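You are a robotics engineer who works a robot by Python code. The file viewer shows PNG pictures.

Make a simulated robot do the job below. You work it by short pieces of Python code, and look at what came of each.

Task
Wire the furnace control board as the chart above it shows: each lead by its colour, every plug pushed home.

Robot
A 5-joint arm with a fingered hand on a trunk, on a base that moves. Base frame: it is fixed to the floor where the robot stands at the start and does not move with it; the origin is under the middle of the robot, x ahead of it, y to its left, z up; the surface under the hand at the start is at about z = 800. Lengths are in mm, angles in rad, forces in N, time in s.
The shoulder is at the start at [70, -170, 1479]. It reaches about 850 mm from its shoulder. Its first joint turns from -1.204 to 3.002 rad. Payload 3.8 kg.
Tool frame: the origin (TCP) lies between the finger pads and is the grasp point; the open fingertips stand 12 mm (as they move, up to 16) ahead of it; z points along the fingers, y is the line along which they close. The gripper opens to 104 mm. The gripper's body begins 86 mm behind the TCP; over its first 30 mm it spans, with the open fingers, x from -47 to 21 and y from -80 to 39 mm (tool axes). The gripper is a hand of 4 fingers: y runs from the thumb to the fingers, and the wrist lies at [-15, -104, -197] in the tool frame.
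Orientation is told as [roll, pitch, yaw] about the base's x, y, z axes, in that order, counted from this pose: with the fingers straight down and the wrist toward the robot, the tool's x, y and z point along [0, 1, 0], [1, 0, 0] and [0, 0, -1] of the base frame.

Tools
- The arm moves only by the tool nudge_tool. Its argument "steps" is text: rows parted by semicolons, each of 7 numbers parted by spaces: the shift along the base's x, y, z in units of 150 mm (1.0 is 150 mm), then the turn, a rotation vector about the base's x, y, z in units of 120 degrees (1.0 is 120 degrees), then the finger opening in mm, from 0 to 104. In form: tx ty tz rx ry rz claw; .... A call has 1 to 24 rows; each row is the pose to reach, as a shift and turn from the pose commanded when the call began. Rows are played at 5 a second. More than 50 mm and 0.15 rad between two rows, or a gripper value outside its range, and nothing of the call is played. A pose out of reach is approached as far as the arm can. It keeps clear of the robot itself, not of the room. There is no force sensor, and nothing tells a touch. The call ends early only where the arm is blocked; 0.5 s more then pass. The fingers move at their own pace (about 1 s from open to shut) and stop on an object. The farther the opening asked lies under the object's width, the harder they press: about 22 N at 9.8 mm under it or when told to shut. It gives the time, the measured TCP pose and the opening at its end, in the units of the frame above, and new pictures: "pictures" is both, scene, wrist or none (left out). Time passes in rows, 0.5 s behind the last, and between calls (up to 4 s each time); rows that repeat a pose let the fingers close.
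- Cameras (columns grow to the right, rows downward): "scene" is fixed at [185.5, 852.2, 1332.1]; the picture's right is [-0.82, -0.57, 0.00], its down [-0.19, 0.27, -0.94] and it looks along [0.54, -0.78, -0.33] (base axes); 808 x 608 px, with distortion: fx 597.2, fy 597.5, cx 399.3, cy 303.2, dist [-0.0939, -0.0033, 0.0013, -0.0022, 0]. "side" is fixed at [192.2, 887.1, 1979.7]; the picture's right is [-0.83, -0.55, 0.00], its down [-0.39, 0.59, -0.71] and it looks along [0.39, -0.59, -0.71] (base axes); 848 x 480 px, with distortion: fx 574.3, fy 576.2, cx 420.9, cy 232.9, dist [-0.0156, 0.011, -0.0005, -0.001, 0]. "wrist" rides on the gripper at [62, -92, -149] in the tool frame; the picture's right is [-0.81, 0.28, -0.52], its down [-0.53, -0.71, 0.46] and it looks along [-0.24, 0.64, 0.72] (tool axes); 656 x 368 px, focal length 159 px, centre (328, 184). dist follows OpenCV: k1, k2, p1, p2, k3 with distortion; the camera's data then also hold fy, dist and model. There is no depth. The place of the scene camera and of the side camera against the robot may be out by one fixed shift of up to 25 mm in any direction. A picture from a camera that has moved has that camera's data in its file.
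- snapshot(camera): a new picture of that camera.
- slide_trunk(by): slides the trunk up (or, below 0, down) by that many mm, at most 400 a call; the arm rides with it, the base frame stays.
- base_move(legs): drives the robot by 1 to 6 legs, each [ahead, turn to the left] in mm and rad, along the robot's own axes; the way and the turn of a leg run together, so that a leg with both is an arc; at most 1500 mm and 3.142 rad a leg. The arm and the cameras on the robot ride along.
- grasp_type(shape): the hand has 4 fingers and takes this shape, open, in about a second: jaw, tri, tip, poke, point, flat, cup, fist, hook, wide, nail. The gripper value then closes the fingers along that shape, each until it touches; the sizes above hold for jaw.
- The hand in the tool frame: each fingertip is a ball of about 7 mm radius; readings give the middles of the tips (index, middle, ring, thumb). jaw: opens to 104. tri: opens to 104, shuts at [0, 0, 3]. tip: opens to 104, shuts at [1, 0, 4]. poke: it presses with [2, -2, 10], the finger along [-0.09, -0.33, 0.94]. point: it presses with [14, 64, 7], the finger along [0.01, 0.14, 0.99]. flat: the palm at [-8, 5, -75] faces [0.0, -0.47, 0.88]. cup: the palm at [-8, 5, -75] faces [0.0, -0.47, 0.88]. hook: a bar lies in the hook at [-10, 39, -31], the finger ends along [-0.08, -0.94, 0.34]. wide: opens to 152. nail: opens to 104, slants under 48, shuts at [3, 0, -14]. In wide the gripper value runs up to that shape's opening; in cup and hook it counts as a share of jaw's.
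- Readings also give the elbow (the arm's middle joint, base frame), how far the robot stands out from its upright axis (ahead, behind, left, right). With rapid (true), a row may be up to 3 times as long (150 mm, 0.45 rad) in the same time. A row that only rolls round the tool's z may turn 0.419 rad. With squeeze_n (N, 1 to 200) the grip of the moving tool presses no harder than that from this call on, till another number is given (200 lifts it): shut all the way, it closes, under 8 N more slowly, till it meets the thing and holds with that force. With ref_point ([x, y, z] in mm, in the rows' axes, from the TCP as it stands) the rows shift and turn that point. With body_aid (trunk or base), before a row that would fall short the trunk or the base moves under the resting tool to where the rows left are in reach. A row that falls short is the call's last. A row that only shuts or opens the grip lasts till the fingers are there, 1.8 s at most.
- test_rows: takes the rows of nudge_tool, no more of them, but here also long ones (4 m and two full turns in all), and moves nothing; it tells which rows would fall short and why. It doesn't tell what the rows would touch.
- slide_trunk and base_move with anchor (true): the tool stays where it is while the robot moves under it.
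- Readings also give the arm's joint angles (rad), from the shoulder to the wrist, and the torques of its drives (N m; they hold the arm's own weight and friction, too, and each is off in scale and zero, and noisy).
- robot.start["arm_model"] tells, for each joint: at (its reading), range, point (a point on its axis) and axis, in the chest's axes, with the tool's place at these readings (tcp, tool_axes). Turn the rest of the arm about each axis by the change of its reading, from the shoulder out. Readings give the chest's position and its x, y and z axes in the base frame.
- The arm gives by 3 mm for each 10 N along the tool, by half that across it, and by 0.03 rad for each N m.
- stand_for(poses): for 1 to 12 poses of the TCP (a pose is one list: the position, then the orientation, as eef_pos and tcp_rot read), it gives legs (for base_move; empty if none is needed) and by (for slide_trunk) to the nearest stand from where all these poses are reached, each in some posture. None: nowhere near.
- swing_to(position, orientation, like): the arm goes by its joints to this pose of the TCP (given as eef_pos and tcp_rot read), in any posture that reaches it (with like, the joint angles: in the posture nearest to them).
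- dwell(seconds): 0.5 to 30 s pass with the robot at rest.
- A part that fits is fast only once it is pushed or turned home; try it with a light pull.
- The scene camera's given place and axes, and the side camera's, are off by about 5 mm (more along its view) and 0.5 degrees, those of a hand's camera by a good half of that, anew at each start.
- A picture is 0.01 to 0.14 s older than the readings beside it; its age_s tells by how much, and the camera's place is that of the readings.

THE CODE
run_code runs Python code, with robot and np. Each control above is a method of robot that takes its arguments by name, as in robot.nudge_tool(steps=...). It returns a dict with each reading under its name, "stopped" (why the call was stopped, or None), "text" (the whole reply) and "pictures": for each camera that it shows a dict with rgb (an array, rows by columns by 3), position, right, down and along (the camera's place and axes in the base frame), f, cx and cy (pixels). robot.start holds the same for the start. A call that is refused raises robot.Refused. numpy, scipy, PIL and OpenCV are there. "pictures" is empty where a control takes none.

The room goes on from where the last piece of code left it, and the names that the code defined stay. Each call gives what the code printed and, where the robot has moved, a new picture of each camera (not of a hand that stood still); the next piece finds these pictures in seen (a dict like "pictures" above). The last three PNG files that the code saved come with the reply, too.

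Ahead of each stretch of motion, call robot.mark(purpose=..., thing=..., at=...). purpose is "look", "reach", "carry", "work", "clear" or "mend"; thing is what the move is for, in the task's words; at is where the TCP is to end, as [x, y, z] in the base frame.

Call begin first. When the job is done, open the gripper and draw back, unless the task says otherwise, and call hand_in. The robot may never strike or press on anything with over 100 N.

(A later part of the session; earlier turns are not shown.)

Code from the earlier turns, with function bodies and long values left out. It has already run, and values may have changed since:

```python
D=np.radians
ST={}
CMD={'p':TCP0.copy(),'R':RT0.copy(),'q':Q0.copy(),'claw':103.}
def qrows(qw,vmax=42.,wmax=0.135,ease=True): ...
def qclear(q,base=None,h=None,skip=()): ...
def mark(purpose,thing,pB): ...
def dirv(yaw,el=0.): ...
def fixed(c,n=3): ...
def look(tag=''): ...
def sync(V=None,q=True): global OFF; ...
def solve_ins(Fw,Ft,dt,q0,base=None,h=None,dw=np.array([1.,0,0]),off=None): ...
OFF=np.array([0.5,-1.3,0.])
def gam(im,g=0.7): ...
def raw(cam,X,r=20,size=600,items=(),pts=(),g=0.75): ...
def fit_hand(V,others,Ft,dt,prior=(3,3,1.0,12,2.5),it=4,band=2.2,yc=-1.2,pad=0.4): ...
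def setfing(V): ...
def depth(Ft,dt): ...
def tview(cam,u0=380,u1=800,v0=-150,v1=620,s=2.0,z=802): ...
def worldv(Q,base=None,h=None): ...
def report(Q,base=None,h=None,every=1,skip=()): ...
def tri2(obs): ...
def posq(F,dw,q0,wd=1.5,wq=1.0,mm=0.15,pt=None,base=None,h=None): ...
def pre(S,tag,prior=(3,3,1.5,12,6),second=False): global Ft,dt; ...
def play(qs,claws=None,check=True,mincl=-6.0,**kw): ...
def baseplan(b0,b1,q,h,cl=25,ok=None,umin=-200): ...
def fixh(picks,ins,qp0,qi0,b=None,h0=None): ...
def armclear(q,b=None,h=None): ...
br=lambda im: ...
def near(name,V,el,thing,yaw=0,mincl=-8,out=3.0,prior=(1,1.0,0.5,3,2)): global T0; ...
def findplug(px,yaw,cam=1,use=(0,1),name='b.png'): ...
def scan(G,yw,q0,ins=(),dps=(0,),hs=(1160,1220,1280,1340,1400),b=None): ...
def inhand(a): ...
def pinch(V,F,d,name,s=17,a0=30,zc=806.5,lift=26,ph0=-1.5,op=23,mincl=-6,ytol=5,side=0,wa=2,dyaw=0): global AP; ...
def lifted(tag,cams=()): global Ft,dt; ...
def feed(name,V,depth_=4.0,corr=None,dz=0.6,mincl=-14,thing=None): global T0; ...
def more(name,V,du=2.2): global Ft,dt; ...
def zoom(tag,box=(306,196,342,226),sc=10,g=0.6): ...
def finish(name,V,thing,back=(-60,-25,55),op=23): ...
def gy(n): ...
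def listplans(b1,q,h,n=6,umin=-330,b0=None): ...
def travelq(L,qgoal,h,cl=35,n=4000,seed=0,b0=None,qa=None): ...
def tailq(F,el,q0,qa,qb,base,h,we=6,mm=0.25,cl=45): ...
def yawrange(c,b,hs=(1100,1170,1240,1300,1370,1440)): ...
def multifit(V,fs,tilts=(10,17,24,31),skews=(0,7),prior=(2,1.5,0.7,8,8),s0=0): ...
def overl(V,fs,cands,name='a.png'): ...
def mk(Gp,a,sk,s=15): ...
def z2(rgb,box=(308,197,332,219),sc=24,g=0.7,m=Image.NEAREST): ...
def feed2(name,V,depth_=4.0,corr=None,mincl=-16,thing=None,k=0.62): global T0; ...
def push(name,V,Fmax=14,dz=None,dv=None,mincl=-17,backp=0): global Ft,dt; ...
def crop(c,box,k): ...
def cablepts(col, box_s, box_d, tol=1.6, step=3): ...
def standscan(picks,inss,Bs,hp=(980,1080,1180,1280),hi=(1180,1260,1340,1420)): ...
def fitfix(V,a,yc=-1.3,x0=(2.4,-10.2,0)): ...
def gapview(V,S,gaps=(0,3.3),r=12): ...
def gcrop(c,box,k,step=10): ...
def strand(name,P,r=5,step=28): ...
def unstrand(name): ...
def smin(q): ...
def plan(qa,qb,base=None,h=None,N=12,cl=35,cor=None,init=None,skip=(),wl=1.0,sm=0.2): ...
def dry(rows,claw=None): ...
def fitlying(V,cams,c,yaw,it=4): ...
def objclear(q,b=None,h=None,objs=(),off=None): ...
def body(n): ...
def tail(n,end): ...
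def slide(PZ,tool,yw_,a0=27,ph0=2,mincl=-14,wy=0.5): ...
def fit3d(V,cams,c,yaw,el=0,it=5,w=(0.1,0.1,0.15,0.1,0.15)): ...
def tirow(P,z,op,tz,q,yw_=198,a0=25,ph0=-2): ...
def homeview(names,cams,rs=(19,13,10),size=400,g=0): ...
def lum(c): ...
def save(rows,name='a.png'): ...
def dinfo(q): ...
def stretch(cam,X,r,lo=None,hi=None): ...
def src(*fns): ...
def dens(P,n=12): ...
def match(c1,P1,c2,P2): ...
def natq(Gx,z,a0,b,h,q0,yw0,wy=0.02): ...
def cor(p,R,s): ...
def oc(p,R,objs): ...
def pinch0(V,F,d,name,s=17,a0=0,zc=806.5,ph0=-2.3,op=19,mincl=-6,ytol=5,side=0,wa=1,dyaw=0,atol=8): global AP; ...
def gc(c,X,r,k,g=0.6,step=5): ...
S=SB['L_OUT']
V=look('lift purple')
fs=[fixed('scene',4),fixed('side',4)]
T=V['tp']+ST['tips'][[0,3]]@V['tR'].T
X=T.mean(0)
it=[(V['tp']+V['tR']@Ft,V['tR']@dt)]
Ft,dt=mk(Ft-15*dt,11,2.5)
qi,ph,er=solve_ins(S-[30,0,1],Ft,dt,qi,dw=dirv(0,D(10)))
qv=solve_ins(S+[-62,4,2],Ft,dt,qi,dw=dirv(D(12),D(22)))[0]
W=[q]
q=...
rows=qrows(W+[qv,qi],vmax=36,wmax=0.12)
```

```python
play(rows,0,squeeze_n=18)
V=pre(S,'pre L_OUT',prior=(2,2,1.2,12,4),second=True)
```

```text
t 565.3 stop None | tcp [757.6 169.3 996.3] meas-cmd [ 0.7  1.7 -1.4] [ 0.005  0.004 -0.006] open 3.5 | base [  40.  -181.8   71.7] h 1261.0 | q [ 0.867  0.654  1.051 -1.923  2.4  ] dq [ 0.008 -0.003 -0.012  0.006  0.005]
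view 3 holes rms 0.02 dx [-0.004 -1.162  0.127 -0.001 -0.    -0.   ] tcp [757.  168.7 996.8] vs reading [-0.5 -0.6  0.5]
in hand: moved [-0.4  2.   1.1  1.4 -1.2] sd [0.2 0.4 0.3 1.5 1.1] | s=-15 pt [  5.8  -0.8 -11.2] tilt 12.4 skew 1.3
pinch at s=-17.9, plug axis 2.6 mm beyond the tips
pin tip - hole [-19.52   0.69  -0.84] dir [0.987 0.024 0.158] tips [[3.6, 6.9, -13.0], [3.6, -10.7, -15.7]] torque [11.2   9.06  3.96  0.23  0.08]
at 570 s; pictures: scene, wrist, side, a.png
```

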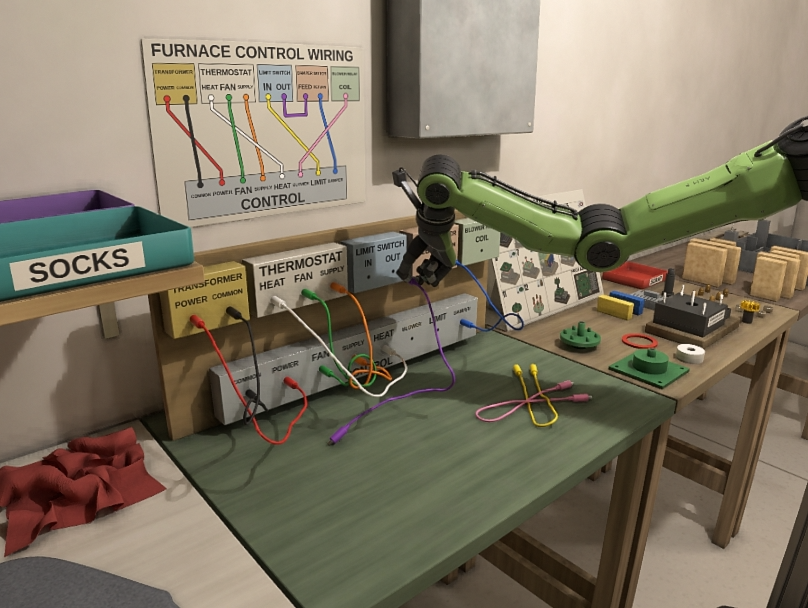

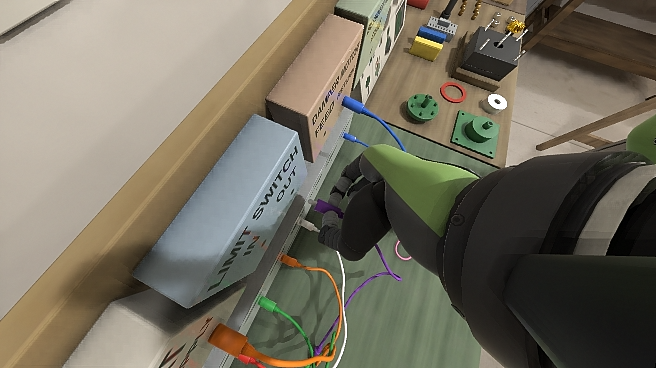

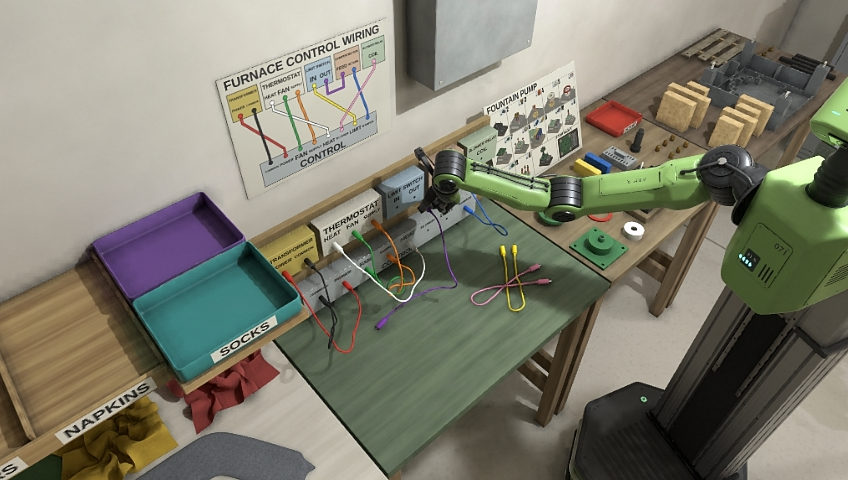

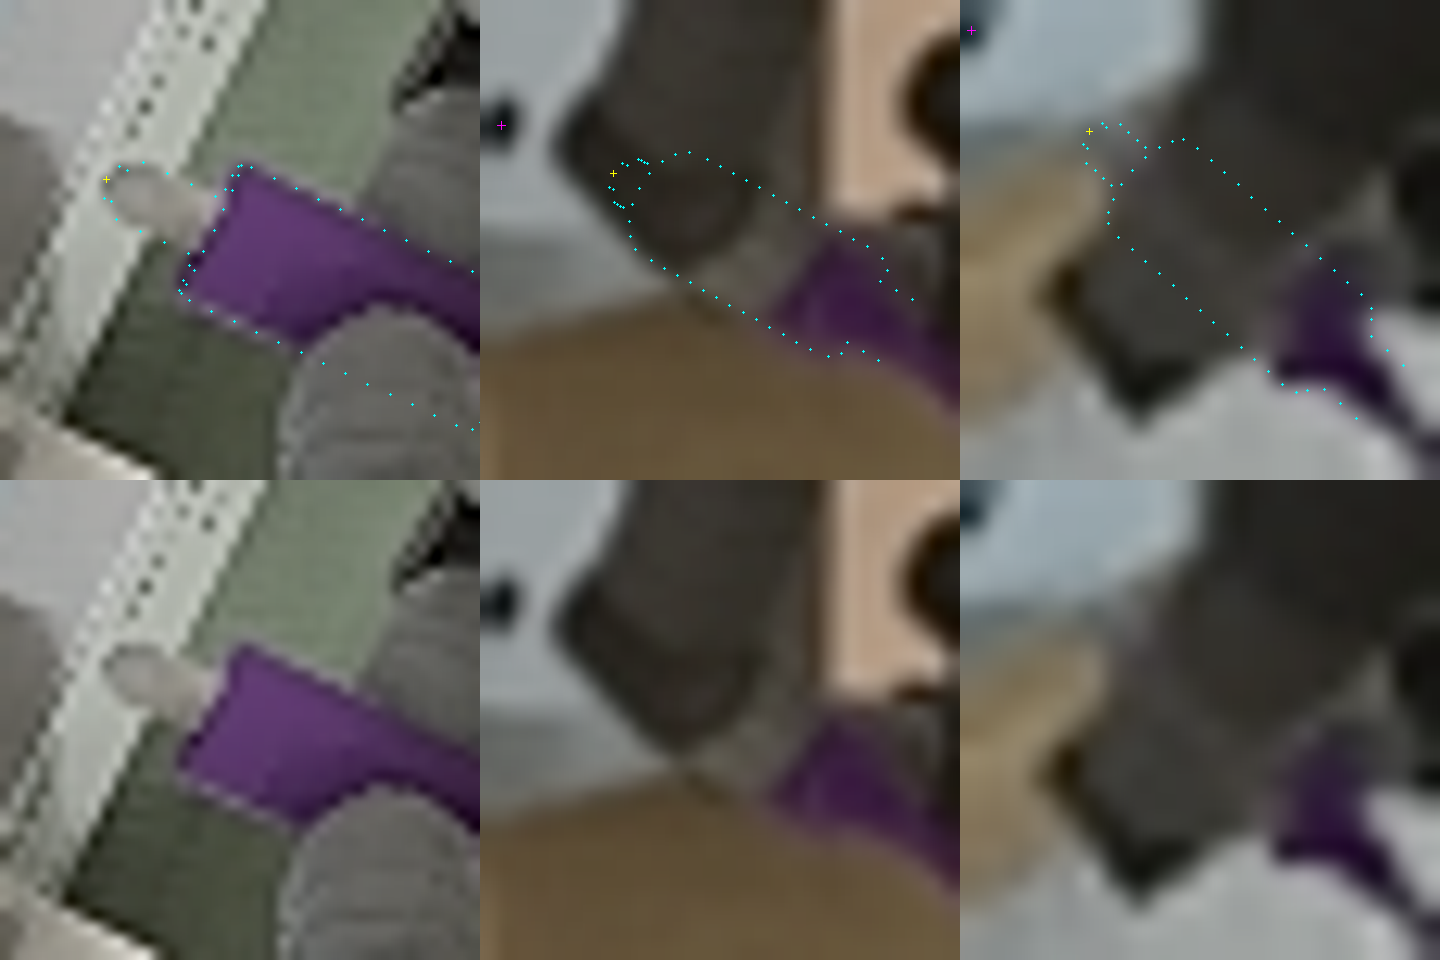

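```python
V=near('L_OUT',V,9.5,'purple lead: plug into LIMIT SWITCH OUT',yaw=0,mincl=-8,out=3.8)
save([[raw(V['cam'],S,r=14,size=600,pts=[S],items=[(V['tp']+V['tR']@Ft,V['tR']@dt)]),raw(V['cam'],S,r=14,size=600)]],'b.png')
```

```text
[ 0.9   0.67  0.99 -1.87  2.4 ] ((21.9, 0, 'upper'), 229)
t 572.0 stop None | tcp [772.5 170.3 997.4] meas-cmd [-0.4  2.4 -0.9] [0.001 0.008 0.003] open 3.5 | base [  40.2 -181.7   71.7] h 1261.0 | q [ 0.904  0.665  0.977 -1.869  2.396] dq [ 0.007 -0.003 -0.008 -0.    -0.006]
view 2 holes rms 0.03 dx [ 0.457 -1.608 -0.724 -0.001 -0.    -0.001] tcp [771.6 168.7 998. ] vs reading [-0.9 -1.7  0.6]
in hand: moved [ 0.3  0.3  0.1 -1.8 -1.5] sd [0.2 0.5 0.4 1.6 1.1] | s=-15 pt [  6.   -0.7 -10.8] tilt 10.6 skew -0.2
pinch at s=-17.0, plug axis 2.8 mm beyond the tips
pin tip - hole [-4.83  0.37  0.94] dir [0.98  0.019 0.198] tips [[5.4, 7.1, -13.0], [3.7, -11.2, -14.9]] torque [11.76  9.12  4.17  0.22 -0.01]
holes ['L_IN', 'D_FEED']
at 577 s; pictures: scene, wrist, side, a.png, b.png
```

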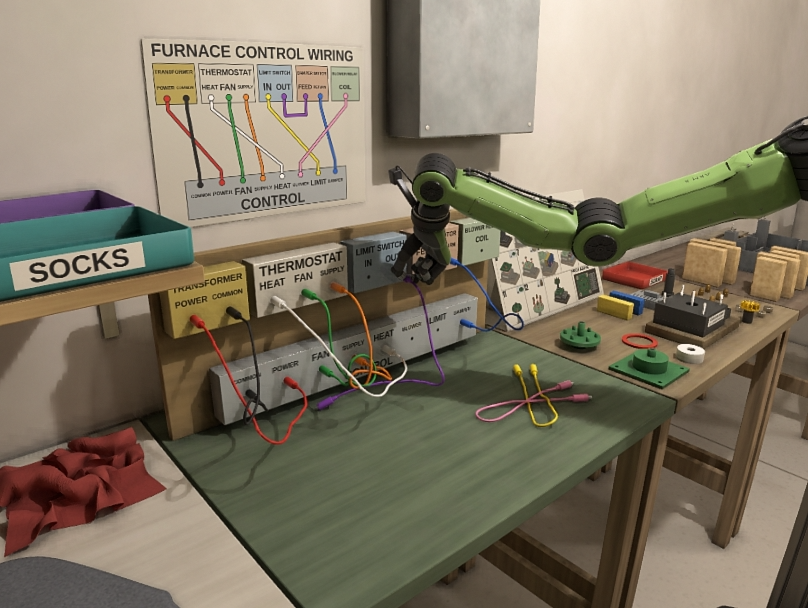

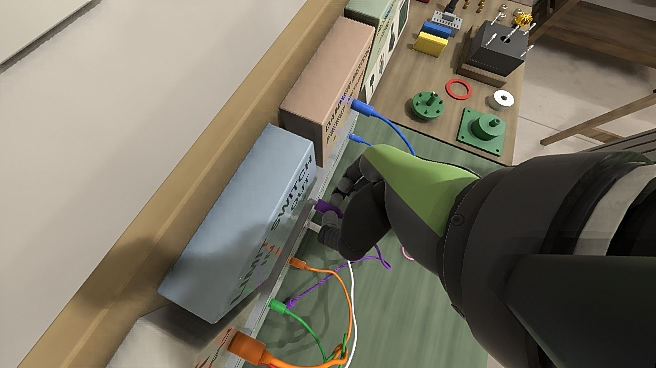

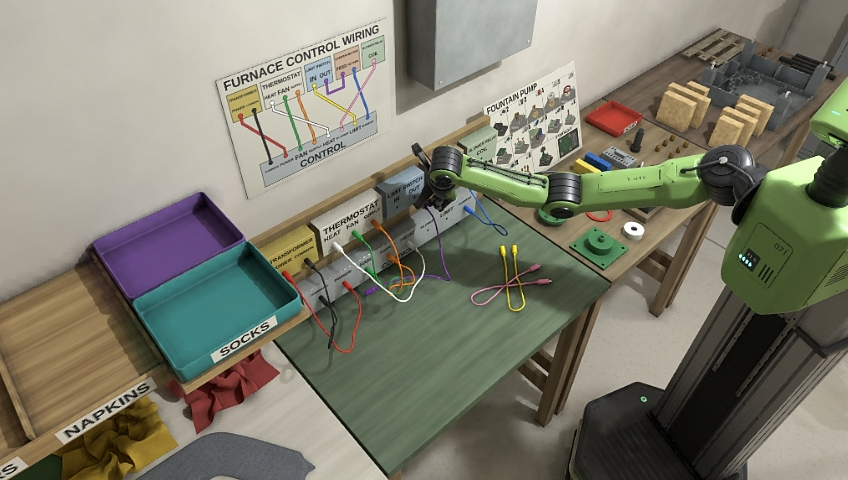

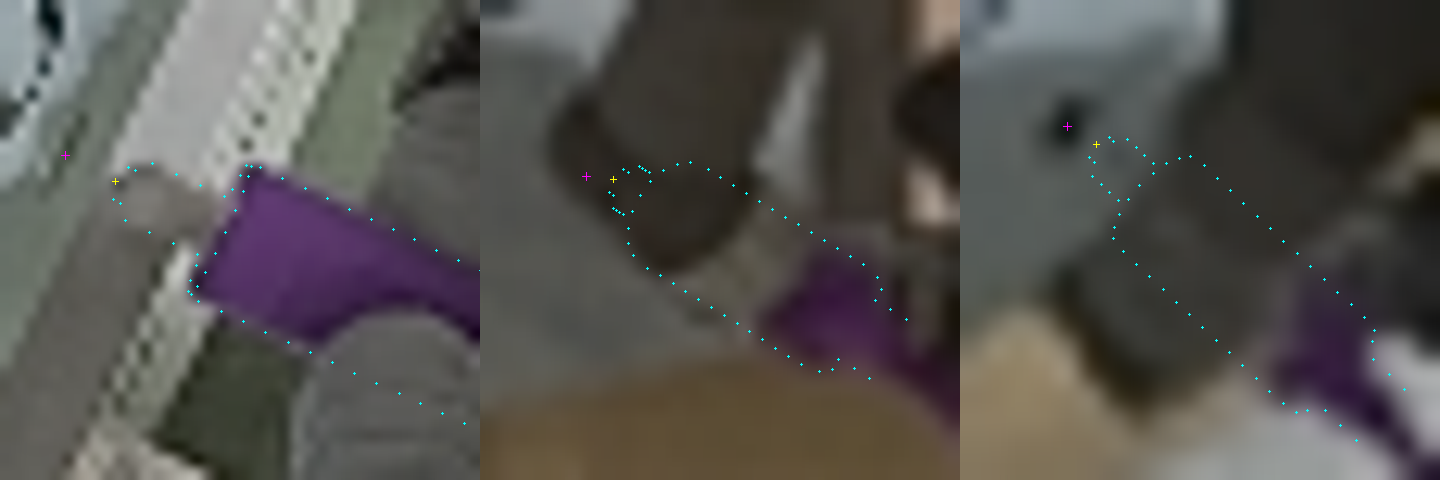

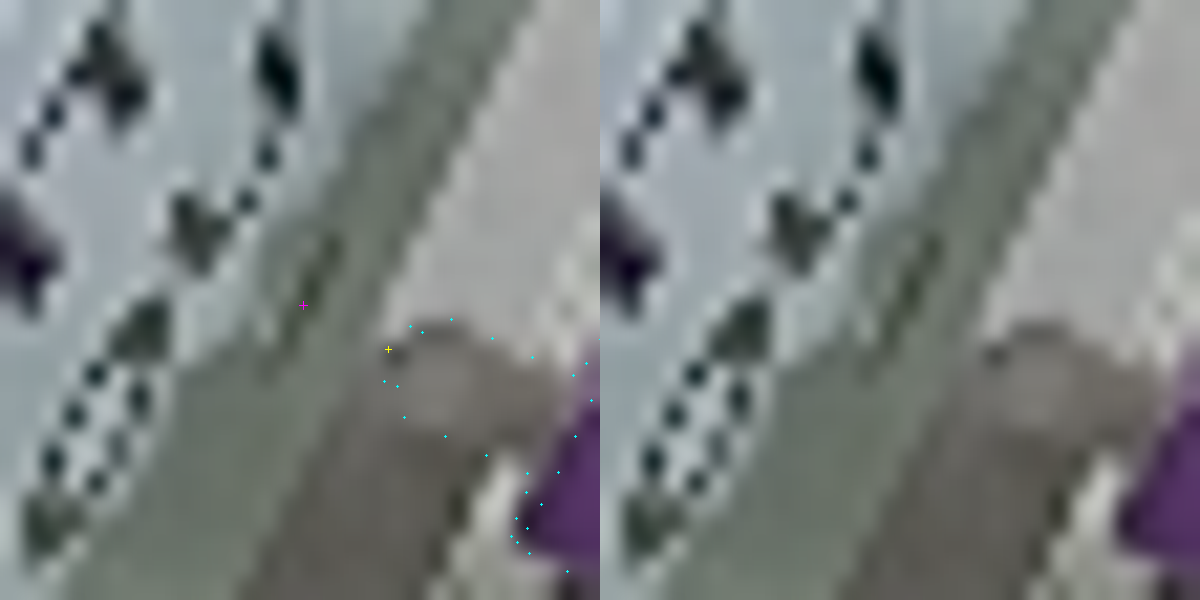

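```python
fs=[fixed('scene',5),fixed('side',5)]; V0=look('wait L_OUT')
c=dict(V0['cam']); c['rgb']=gam(c['rgb'],0.7)
save([[gcrop(fs[0],(290,270,490,440),4,20),gcrop(fs[1],(330,190,500,326),5,20)]],'a.png'); save([[gcrop(c,(240,220,440,368),6,20)]],'b.png')
```

```text
view 2 holes rms 0.03 dx [ 0.472 -1.401 -0.275 -0.001 -0.    -0.001] tcp [771.7 168.9 998.4] vs reading [-0.8 -1.5  1. ]
at 580 s; pictures: a.png, b.png
```

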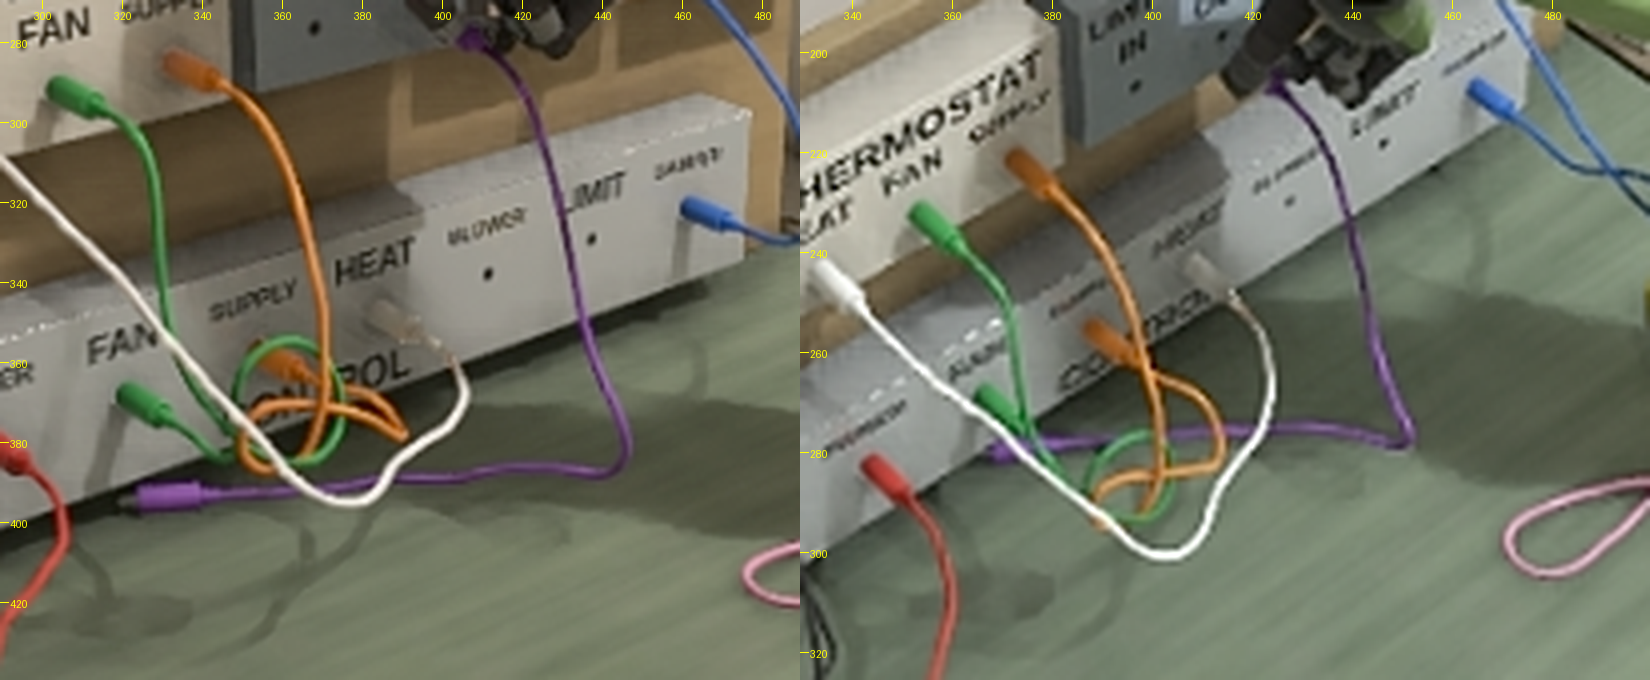

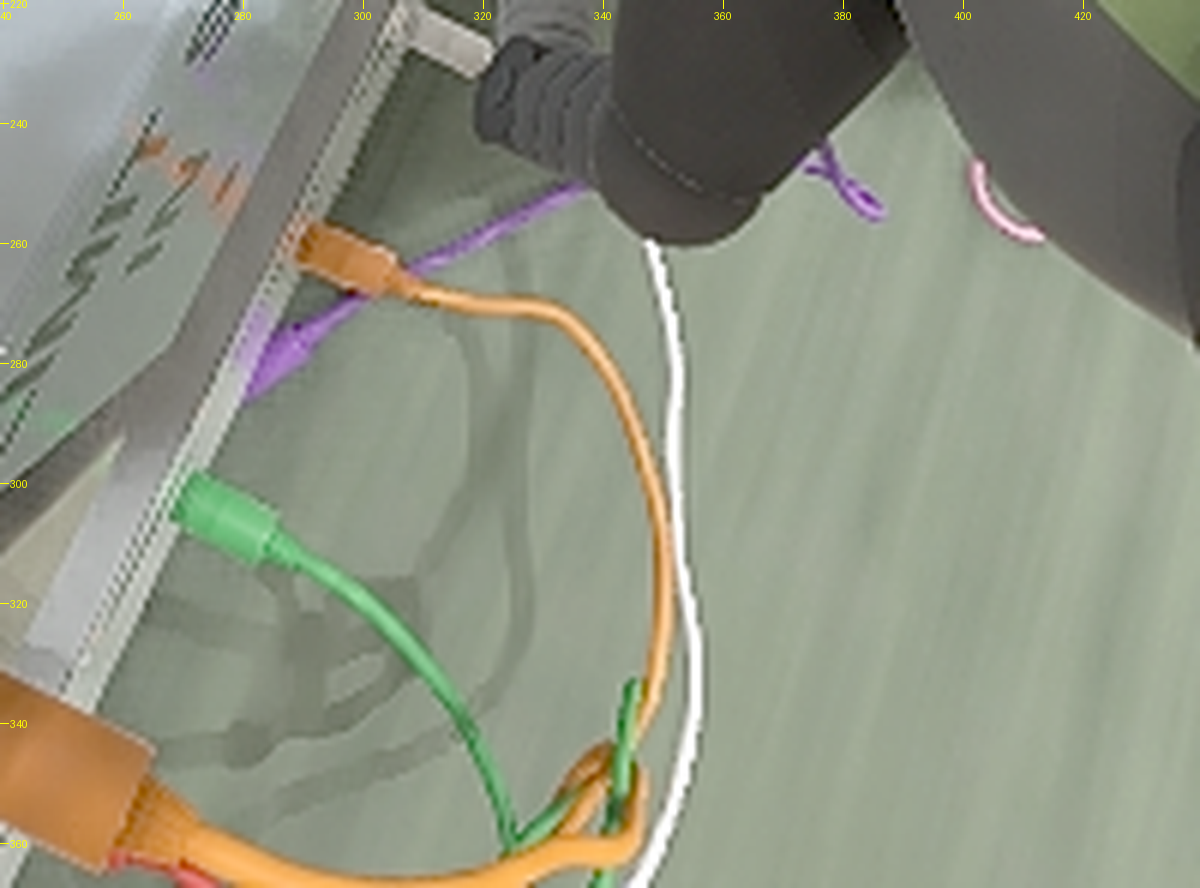

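```python
sync(V0); q=CMD['q']; W=[q]
def pinfo(q):
    p,R,_,_,_=worldv(q[None]); R=R[0]; d=R@dt; l=np.array([-d[1],d[0],0]); l/=np.linalg.norm(l); up=np.cross(d,l)
    return (p[0]+OFF+R@Ft).round(),'yaw %.0f el %.0f roll %.0f'%(np.degrees(np.arctan2(d[1],d[0])),np.degrees(np.arcsin(d[2])),np.degrees(np.arctan2(-R[:,1]@up,-R[:,1]@l)))
for tgt,yw_,el_ in (((700,178,1012),25,20),((560,225,1005),75,18),((450,380,1005),110,12),((420,490,1013),118,6)):
    q=posq(np.array(tgt,float),dirv(D(yw_),D(el_)),q,wd=40,wq=3); W.append(q); print(q.round(2),qclear(q),pinfo(q))
rows=qrows(W,vmax=34,wmax=0.12); report(rows,every=30); dry(rows)
for v_ in (450,520,580):
    q2,e,er=natq(np.array([440,v_,807.]),808,28,ST['base'],ST['h'],W[-1],D(120)); print(v_,q2.round(2),e,er,qclear(q2))
```

```text
[ 0.52  0.65  1.63 -1.95  2.26] ((78.4, 17, 'blue#5'), 209) (array([ 700.,  178., 1012.]), 'yaw 26 el 22 roll 18')
[ 0.34  0.52  2.03 -1.87  1.63] ((62.2, 38, 'items'), 184) (array([ 560.,  225., 1005.]), 'yaw 75 el 18 roll 6')
[ 0.67  0.16  1.63 -1.71  0.98] ((136.1, 2, 'loopL'), 154) (array([ 450.,  380., 1005.]), 'yaw 110 el 12 roll 10')
[ 1.11  0.04  0.8  -1.5   0.84] ((136.7, 17, 'loopL'), 190) (array([ 420.,  490., 1013.]), 'yaw 118 el 7 roll 19')
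0 [ 0.85  0.66  1.07 -1.88  2.39] tcp [766. 170. 999.] yaw 11 el -4 elbow [ 491.  -26. 1107.] cl 28 self 225
rows 24 min clear 27.8 self 154 marg 0.06
smin 0.22 every row is in reach
450 [ 0.65  0.06  0.84 -0.68  0.77] [28.   6.1 -1.5] 0.0 ((3.9, 5, 'table'), 145)
520 [ 0.93 -0.    0.19  0.03 -0.34] [-19.8  59.1 -25.9] 16.55 ((-1.5, 5, 'table'), 165)
580 [ 0.96 -0.02  0.19 -0.24  2.13] [ 70.4 -30.   45.4] 65.91 ((-4.7, 14, 'table'), 168)
at 580 s; pictures: scene, wrist, side
```

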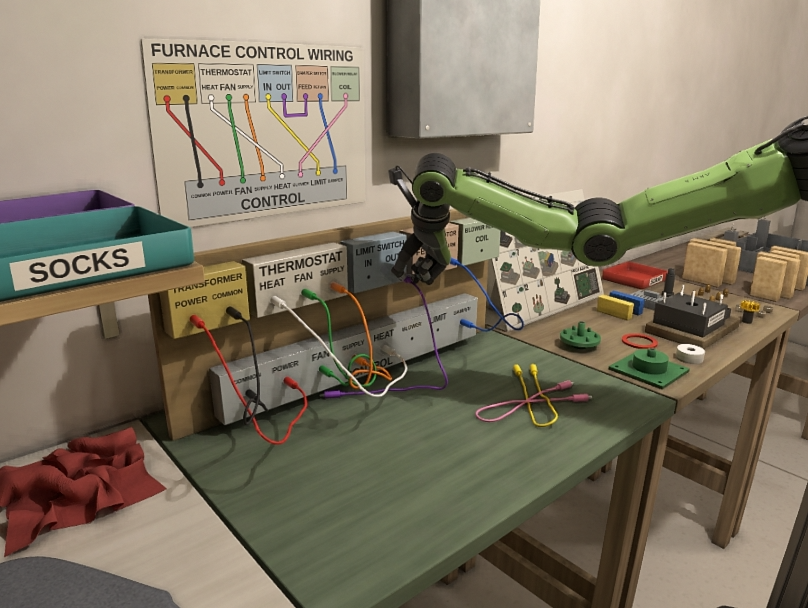

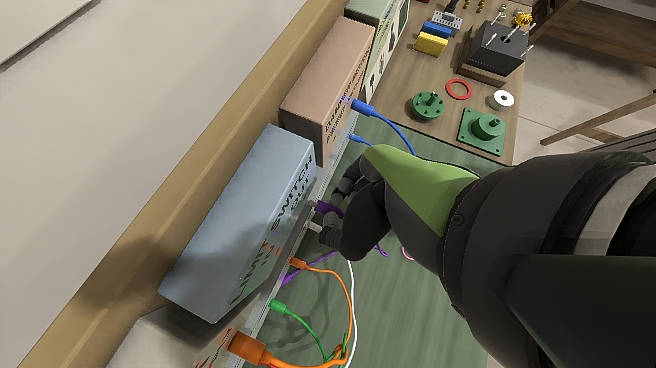

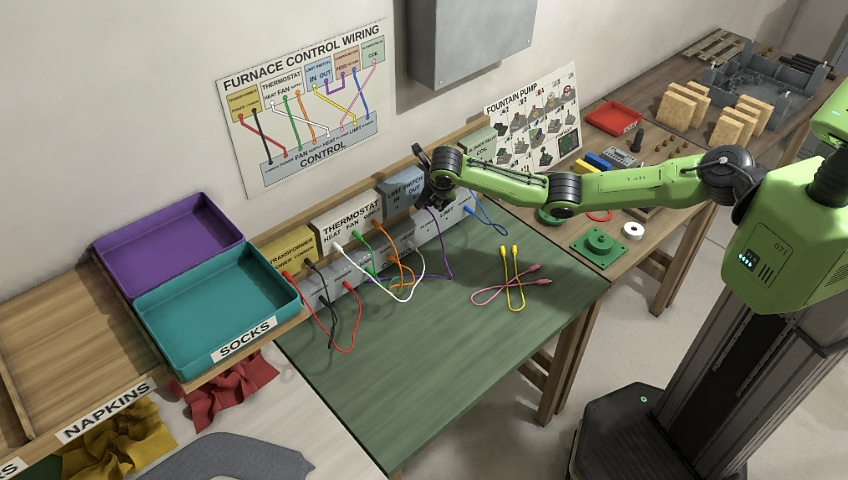

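```python
q=CMD['q']; W=[q]
for tgt,yw_,el_ in (((700,178,1015),22,22),((570,215,1060),48,38),((455,300,1185),75,55)):
    q=posq(np.array(tgt,float),dirv(D(yw_),D(el_)),q,wd=40,wq=3); W.append(q); p_,R_,*_=worldv(q[None]); print(q.round(2),qclear(q),pinfo(q),R_[0][:,1].round(2))
rows=qrows(W,vmax=34,wmax=0.12); report(rows,every=30); dry(rows)
for tgt,yw_,el_ in (((470,370,1140),75,50),((600,330,1090),40,40),((715,205,1035),14,25)):
    q=posq(np.array(tgt,float),dirv(D(yw_),D(el_)),q,wd=40,wq=3); p_,R_,*_=worldv(q[None]); print(q.round(2),qclear(q),pinfo(q),R_[0][:,1].round(2))
```

```text
[ 0.51  0.65  1.64 -1.94  2.32] ((80.4, 17, 'blue#5'), 209) (array([ 700.,  178., 1015.]), 'yaw 22 el 24 roll 21') [ 0.49 -0.81 -0.32]
[ 0.3   0.57  2.17 -1.84  2.18] ((57.1, 38, 'items'), 182) (array([ 570.,  215., 1060.]), 'yaw 48 el 38 roll 23') [ 0.84 -0.45 -0.31]
[ 0.51  0.29  2.3  -1.71  1.78] ((117.8, 38, 'items'), 148) (array([ 455.,  300., 1185.]), 'yaw 75 el 55 roll 21') [ 0.98  0.03 -0.2 ]
0 [ 0.85  0.66  1.07 -1.89  2.39] tcp [765. 169. 997.] yaw 11 el -5 elbow [ 491.  -26. 1106.] cl 28 self 225
rows 16 min clear 28.3 self 148 marg 0.07
smin 0.37 every row is in reach
[ 0.58  0.21  1.99 -1.55  1.71] ((126.1, 38, 'table'), 155) (array([ 470.,  370., 1140.]), 'yaw 75 el 50 roll 24') [ 0.96  0.05 -0.26]
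[ 0.6   0.41  1.77 -1.62  2.14] ((92.4, 10, 'orange#9'), 179) (array([ 600.,  330., 1090.]), 'yaw 40 el 40 roll 37') [ 0.81 -0.36 -0.46]
[ 0.62  0.62  1.55 -1.88  2.42] ((80.1, 5, 'orange#10'), 208) (array([ 715.,  205., 1035.]), 'yaw 14 el 26 roll 29') [ 0.42 -0.8  -0.44]
at 580 s; pictures: scene, wrist, side
```

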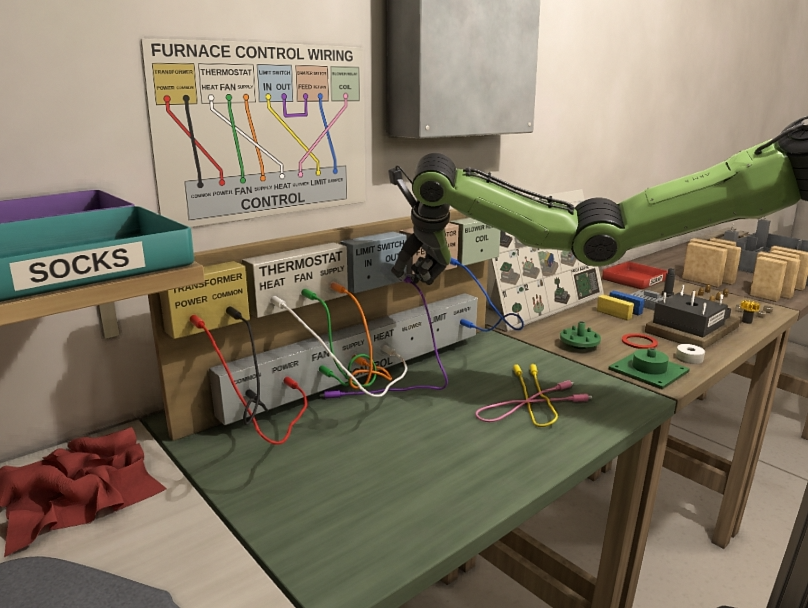

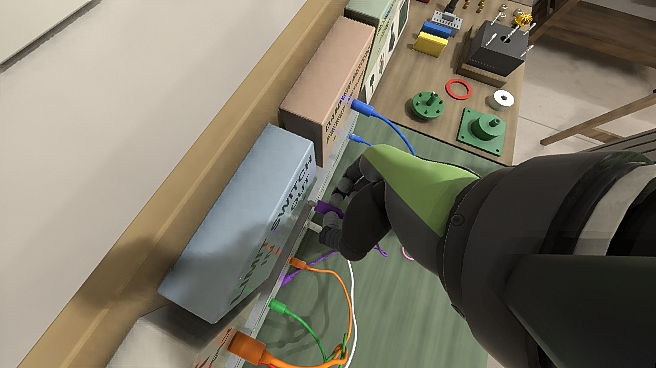

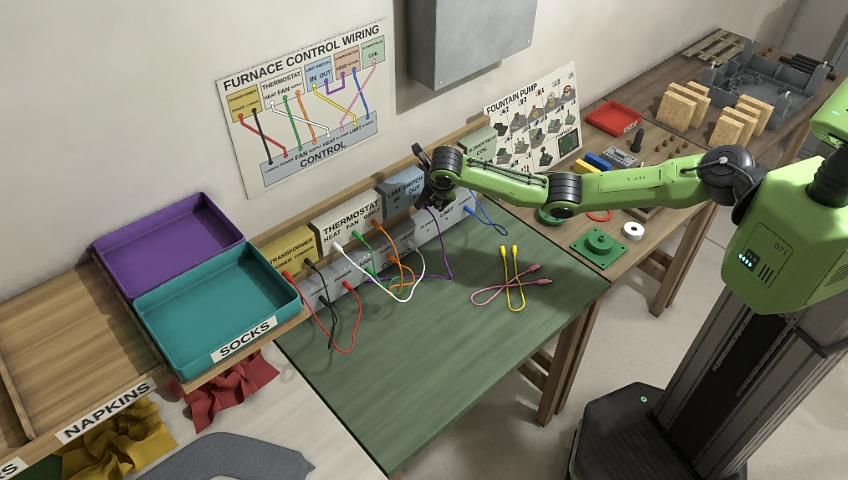

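```python
q=CMD['q']; W=[q]
for tgt,yw_,el_ in (((700,175,1003),22,20),((560,200,1000),52,30),((470,250,1075),72,45),((440,300,1185),80,58)):
    q=posq(np.array(tgt,float),dirv(D(yw_),D(el_)),q,wd=40,wq=3); W.append(q); print(q.round(2),qclear(q),pinfo(q))
rows=qrows(W,vmax=34,wmax=0.12); report(rows,every=30)
mark('mend','purple lead: draw its free end back out from under the board',[440,300,1170])
play(rows,0,squeeze_n=18,mincl=5)
V=look('lift purple 2'); fs=[fixed('scene',4),fixed('side',4)]
save([[gcrop(fs[0],(340,220,660,470),3,20),gcrop(fs[1],(340,170,620,420),3,20)]],'b.png')
```

```text
[ 0.51  0.64  1.62 -1.94  2.31] ((75.4, 17, 'blue#5'), 208) (array([ 700.,  175., 1003.]), 'yaw 23 el 22 roll 20')
[ 0.21  0.55  2.13 -1.84  2.12] ((36.9, 38, 'items'), 178) (array([ 560.,  200., 1000.]), 'yaw 52 el 30 roll 19')
[ 0.22  0.4   2.33 -1.66  1.9 ] ((29.3, 38, 'items'), 140) (array([ 470.,  250., 1075.]), 'yaw 72 el 45 roll 19')
[ 0.47  0.27  2.33 -1.63  1.75] ((104.5, 38, 'items'), 140) (array([ 440.,  300., 1185.]), 'yaw 80 el 58 roll 18')
0 [ 0.84  0.66  1.07 -1.89  2.39] tcp [764. 169. 997.] yaw 11 el -5 elbow [ 491.  -26. 1106.] cl 29 self 225
rows 17 min clear 28.9 self 136 marg 0.06
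t 584.5 stop None | tcp [ 439.8  300.7 1164.7] meas-cmd [2.4 0.  1.7] [ 0.005  0.    -0.007] open 2.7 | base [  40.1 -181.8   71.7] h 1261.0 | q [ 0.469  0.279  2.325 -1.627  1.763] dq [ 0.003  0.006 -0.002  0.001  0.008]
view 5 holes rms 0.04 dx [ 0.511 -0.34  -0.264 -0.001 -0.001 -0.   ] tcp [ 437.9  299.1 1164.2] vs reading [-1.9 -1.6 -0.5]
at 586 s; pictures: scene, wrist, side, b.png
```

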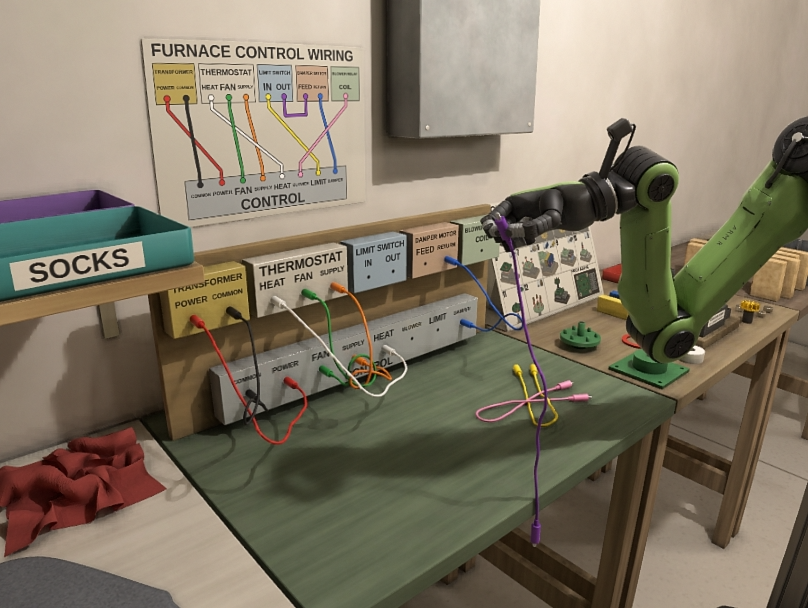

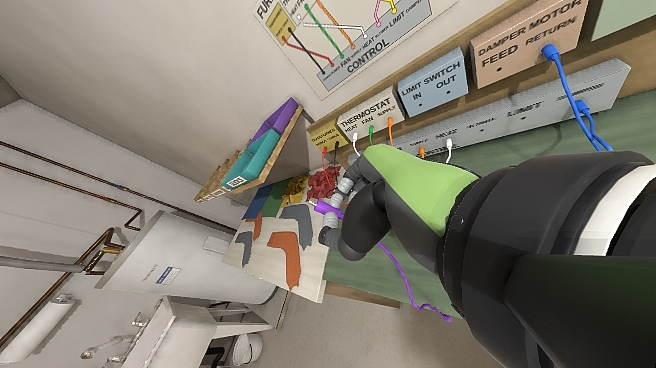

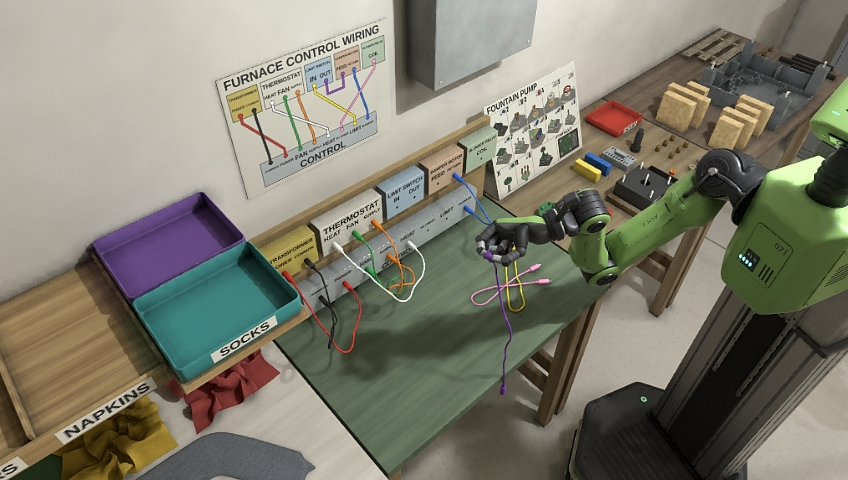

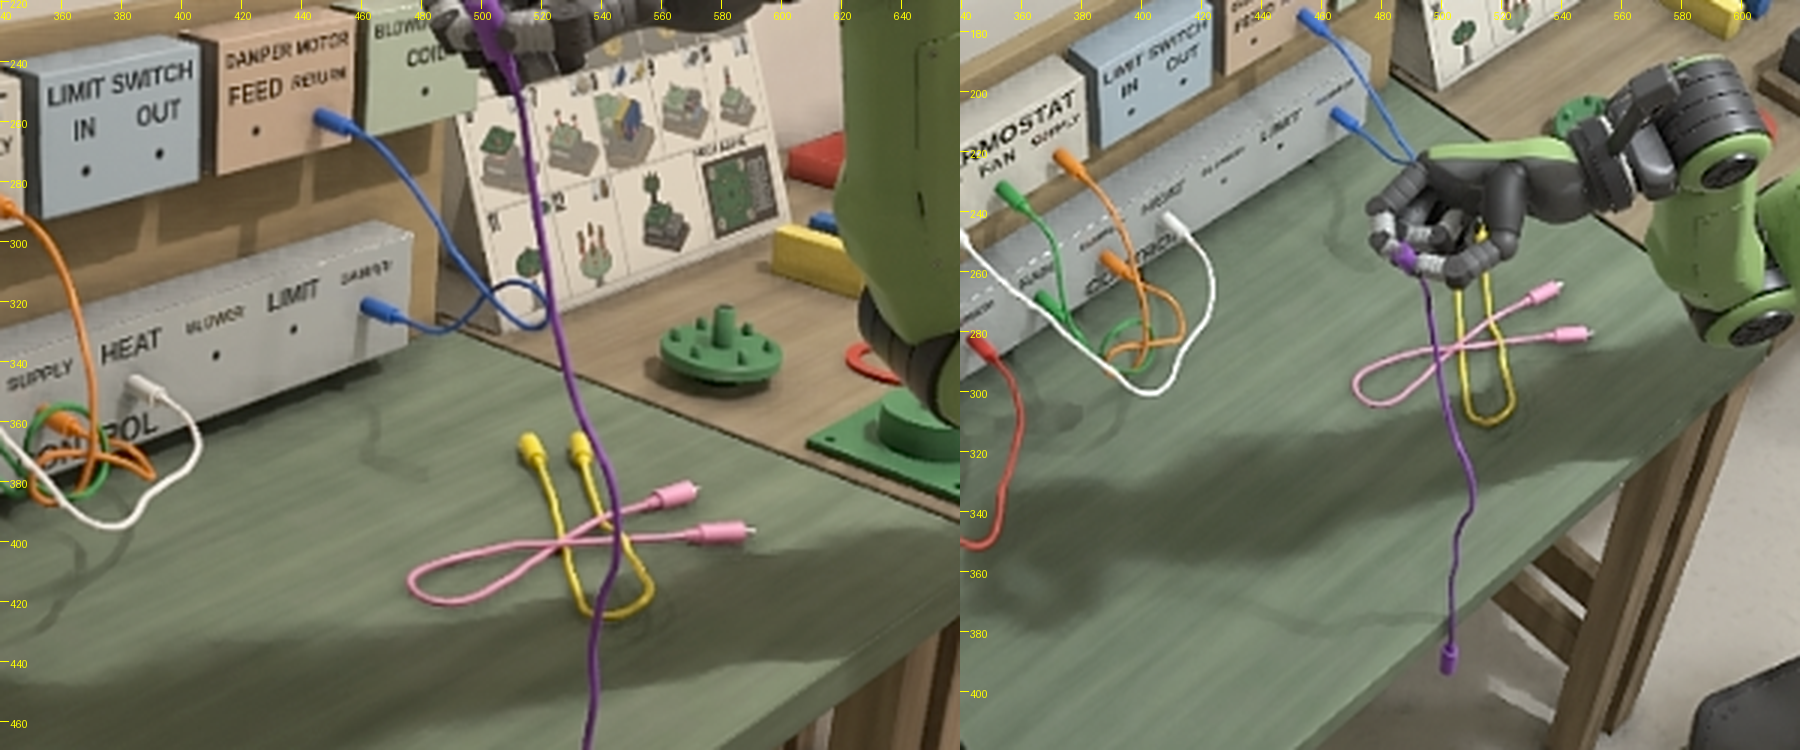

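```python
print(tri2([(fs[0],np.array([536.,532])),(fs[1],np.array([502.,388]))]), tri2([(fs[0],np.array([544.,398])),(fs[1],np.array([510.,335]))]))
setfing(V); Ft,dt=fit_hand(V,fs,Ft,dt,prior=(2,1.5,1.5,8,4)); print(depth(Ft,dt),ST['tips'][[0,3]].tolist())
T=V['tp']+ST['tips'][[0,3]]@V['tR'].T
save([[raw(c,T.mean(0),r=r_,size=500,items=[(V['tp']+V['tR']@Ft,V['tR']@dt)],pts=list(T),g=0.6) for c,r_ in zip([V['cam']]+fs,(30,24,18))]])
sync(V); q=CMD['q']; W=[q]
for tgt,yw_,el_ in (((432,315,1262),85,66),((480,420,1285),95,70),((525,500,1262),100,66),((545,470,1170),100,58),((540,395,1050),105,40),((490,405,920),116,18),((445,440,845),123,6)):
    q=posq(np.array(tgt,float),dirv(D(yw_),D(el_)),q,wd=30,wq=3); W.append(q); print(q.round(2),qclear(q),pinfo(q))
```

```text
(array([369.645, 258.713, 737.73 ]), [1.0, 0.6]) (array([375.429, 263.007, 955.439]), [0.2, 0.1])
in hand: moved [-0.4 -0.  -0.7 -1.5 -0.2] sd [0.1 0.1 0.1 0.5 0.4] | s=-15 pt [  5.6  -1.5 -10.9] tilt 9.2 skew -0.4
pinch at s=-17.7, plug axis 3.0 mm beyond the tips [[3.9, 7.6, -13.4], [3.0, -12.6, -15.1]]
[ 0.65  0.23  2.3  -1.65  1.7 ] ((141.9, 38, 'table'), 153) (array([ 432.,  315., 1262.]), 'yaw 85 el 66 roll 14')
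[ 0.82  0.2   1.83 -1.26  1.62] ((181.1, 38, 'table'), 169) (array([ 480.,  420., 1285.]), 'yaw 95 el 70 roll 5')
[ 0.98  0.18  1.37 -1.    1.52] ((118.2, 0, 'shelf'), 183) (array([ 525.,  500., 1262.]), 'yaw 100 el 66 roll 0')
[ 0.8   0.24  1.45 -1.    1.49] ((147.4, 0, 'shelf'), 172) (array([ 545.,  470., 1170.]), 'yaw 100 el 58 roll -2')
[ 0.53  0.32  1.65 -1.14  1.34] ((102.4, 0, 'loopL'), 165) (array([ 540.,  395., 1050.]), 'yaw 105 el 40 roll -7')
[ 0.55  0.19  1.4  -1.18  0.94] ((73.6, 2, 'loopL'), 152) (array([490., 405., 920.]), 'yaw 116 el 18 roll -1')
[ 0.79  0.09  0.85 -1.14  0.73] ((36.5, 0, 'table'), 157) (array([445., 440., 845.]), 'yaw 123 el 7 roll 12')
at 586 s; pictures: a.png
```

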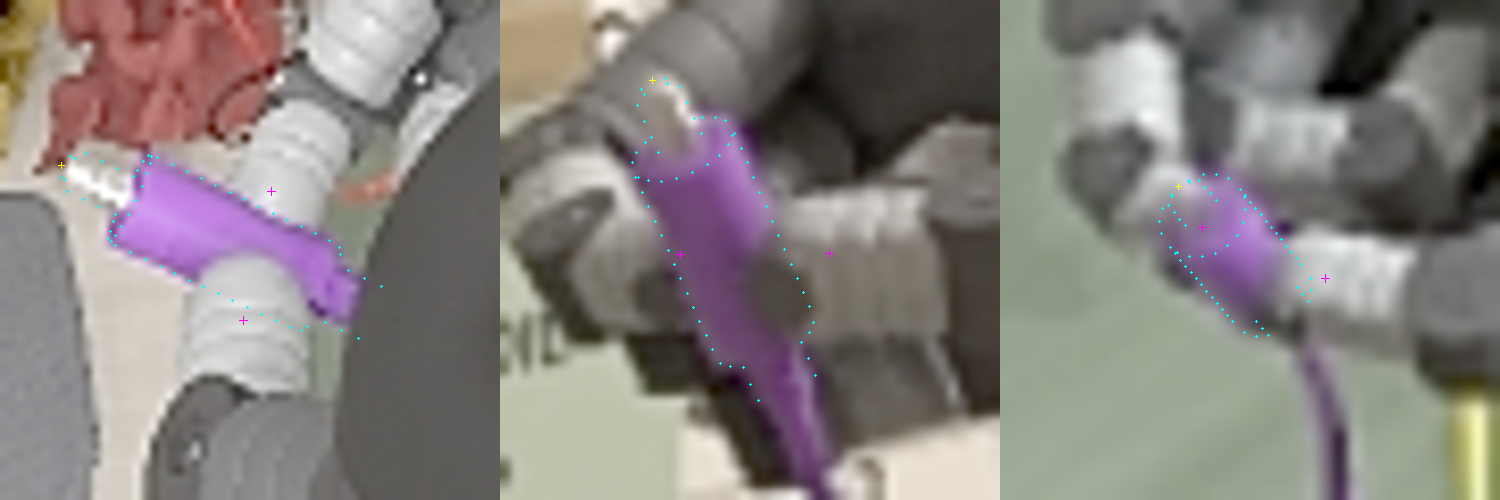

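```python
q=CMD['q']; W=[q]
for tgt,yw_,el_ in (((375,315,1205),95,62),((378,345,1290),98,70),((450,450,1305),98,72),((515,535,1275),100,68),((540,470,1180),100,58),((548,375,1060),102,42),((500,385,925),114,20),((455,425,845),122,6)):
    q=posq(np.array(tgt,float),dirv(D(yw_),D(el_)),q,wd=30,wq=3); W.append(q); print(q.round(2),qclear(q),pinfo(q))
rows=qrows(W,vmax=34,wmax=0.12); report(rows,every=300)
mark('mend','purple lead: park it on the open bench',[455,420,800])
play(rows,0,squeeze_n=18,mincl=15)
V=look('lay purple'); fs=[fixed('scene',4),fixed('side',4)]
save([[gam(tview(fs[1],350,830,-160,640,1.6),0.75)],[gam(tview(fs[0],350,830,-160,640,1.6),0.75)]],'b.png')
```

```text
[ 0.5   0.09  2.36 -1.6   1.54] ((115.2, 38, 'table'), 122) (array([ 375.,  315., 1205.]), 'yaw 95 el 62 roll 12')
[ 0.71  0.06  2.26 -1.58  1.55] ((155.7, 38, 'table'), 145) (array([ 378.,  345., 1290.]), 'yaw 98 el 70 roll 9')
[ 0.88  0.11  1.75 -1.22  1.58] ((190.4, 0, 'shelf'), 168) (array([ 450.,  450., 1305.]), 'yaw 98 el 72 roll 6')
[ 1.07  0.14  1.2  -0.89  1.52] ((88.2, 0, 'shelf'), 190) (array([ 515.,  535., 1275.]), 'yaw 100 el 68 roll 2')
[ 0.82  0.23  1.46 -1.03  1.48] ((147.2, 0, 'shelf'), 172) (array([ 540.,  470., 1180.]), 'yaw 100 el 58 roll -2')
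[ 0.49  0.36  1.73 -1.18  1.42] ((102.6, 14, 'orange#8'), 169) (array([ 548.,  375., 1060.]), 'yaw 102 el 42 roll -6')
[ 0.48  0.23  1.5  -1.18  1.  ] ((79.9, 2, 'loopL'), 154) (array([500., 385., 925.]), 'yaw 114 el 20 roll -2')
[ 0.73  0.11  0.96 -1.17  0.74] ((37.3, 0, 'table'), 154) (array([455., 425., 845.]), 'yaw 122 el 7 roll 11')
0 [ 0.47  0.23  2.34 -1.62  1.7 ] tcp [ 420.  305. 1167.] yaw 91 el 40 elbow [350. -25. 980.] cl 107 self 134
rows 30 min clear 37.3 self 124 marg 0.16
t 594.0 stop None | tcp [463.3 412.2 829.1] meas-cmd [-1.8  0.7 -2.2] [-0.005  0.005  0.002] open 2.9 | base [  40.  -181.8   71.7] h 1261.0 | q [ 0.733  0.108  0.944 -1.168  0.738] dq [ 0.007 -0.004 -0.017  0.003 -0.001]
view 0 holes rms 0.00 dx [0. 0. 0. 0. 0. 0.] tcp [462.8 412.  829.7] vs reading [-0.5 -0.2  0.6]
at 594 s; pictures: scene, wrist, side, b.png
```

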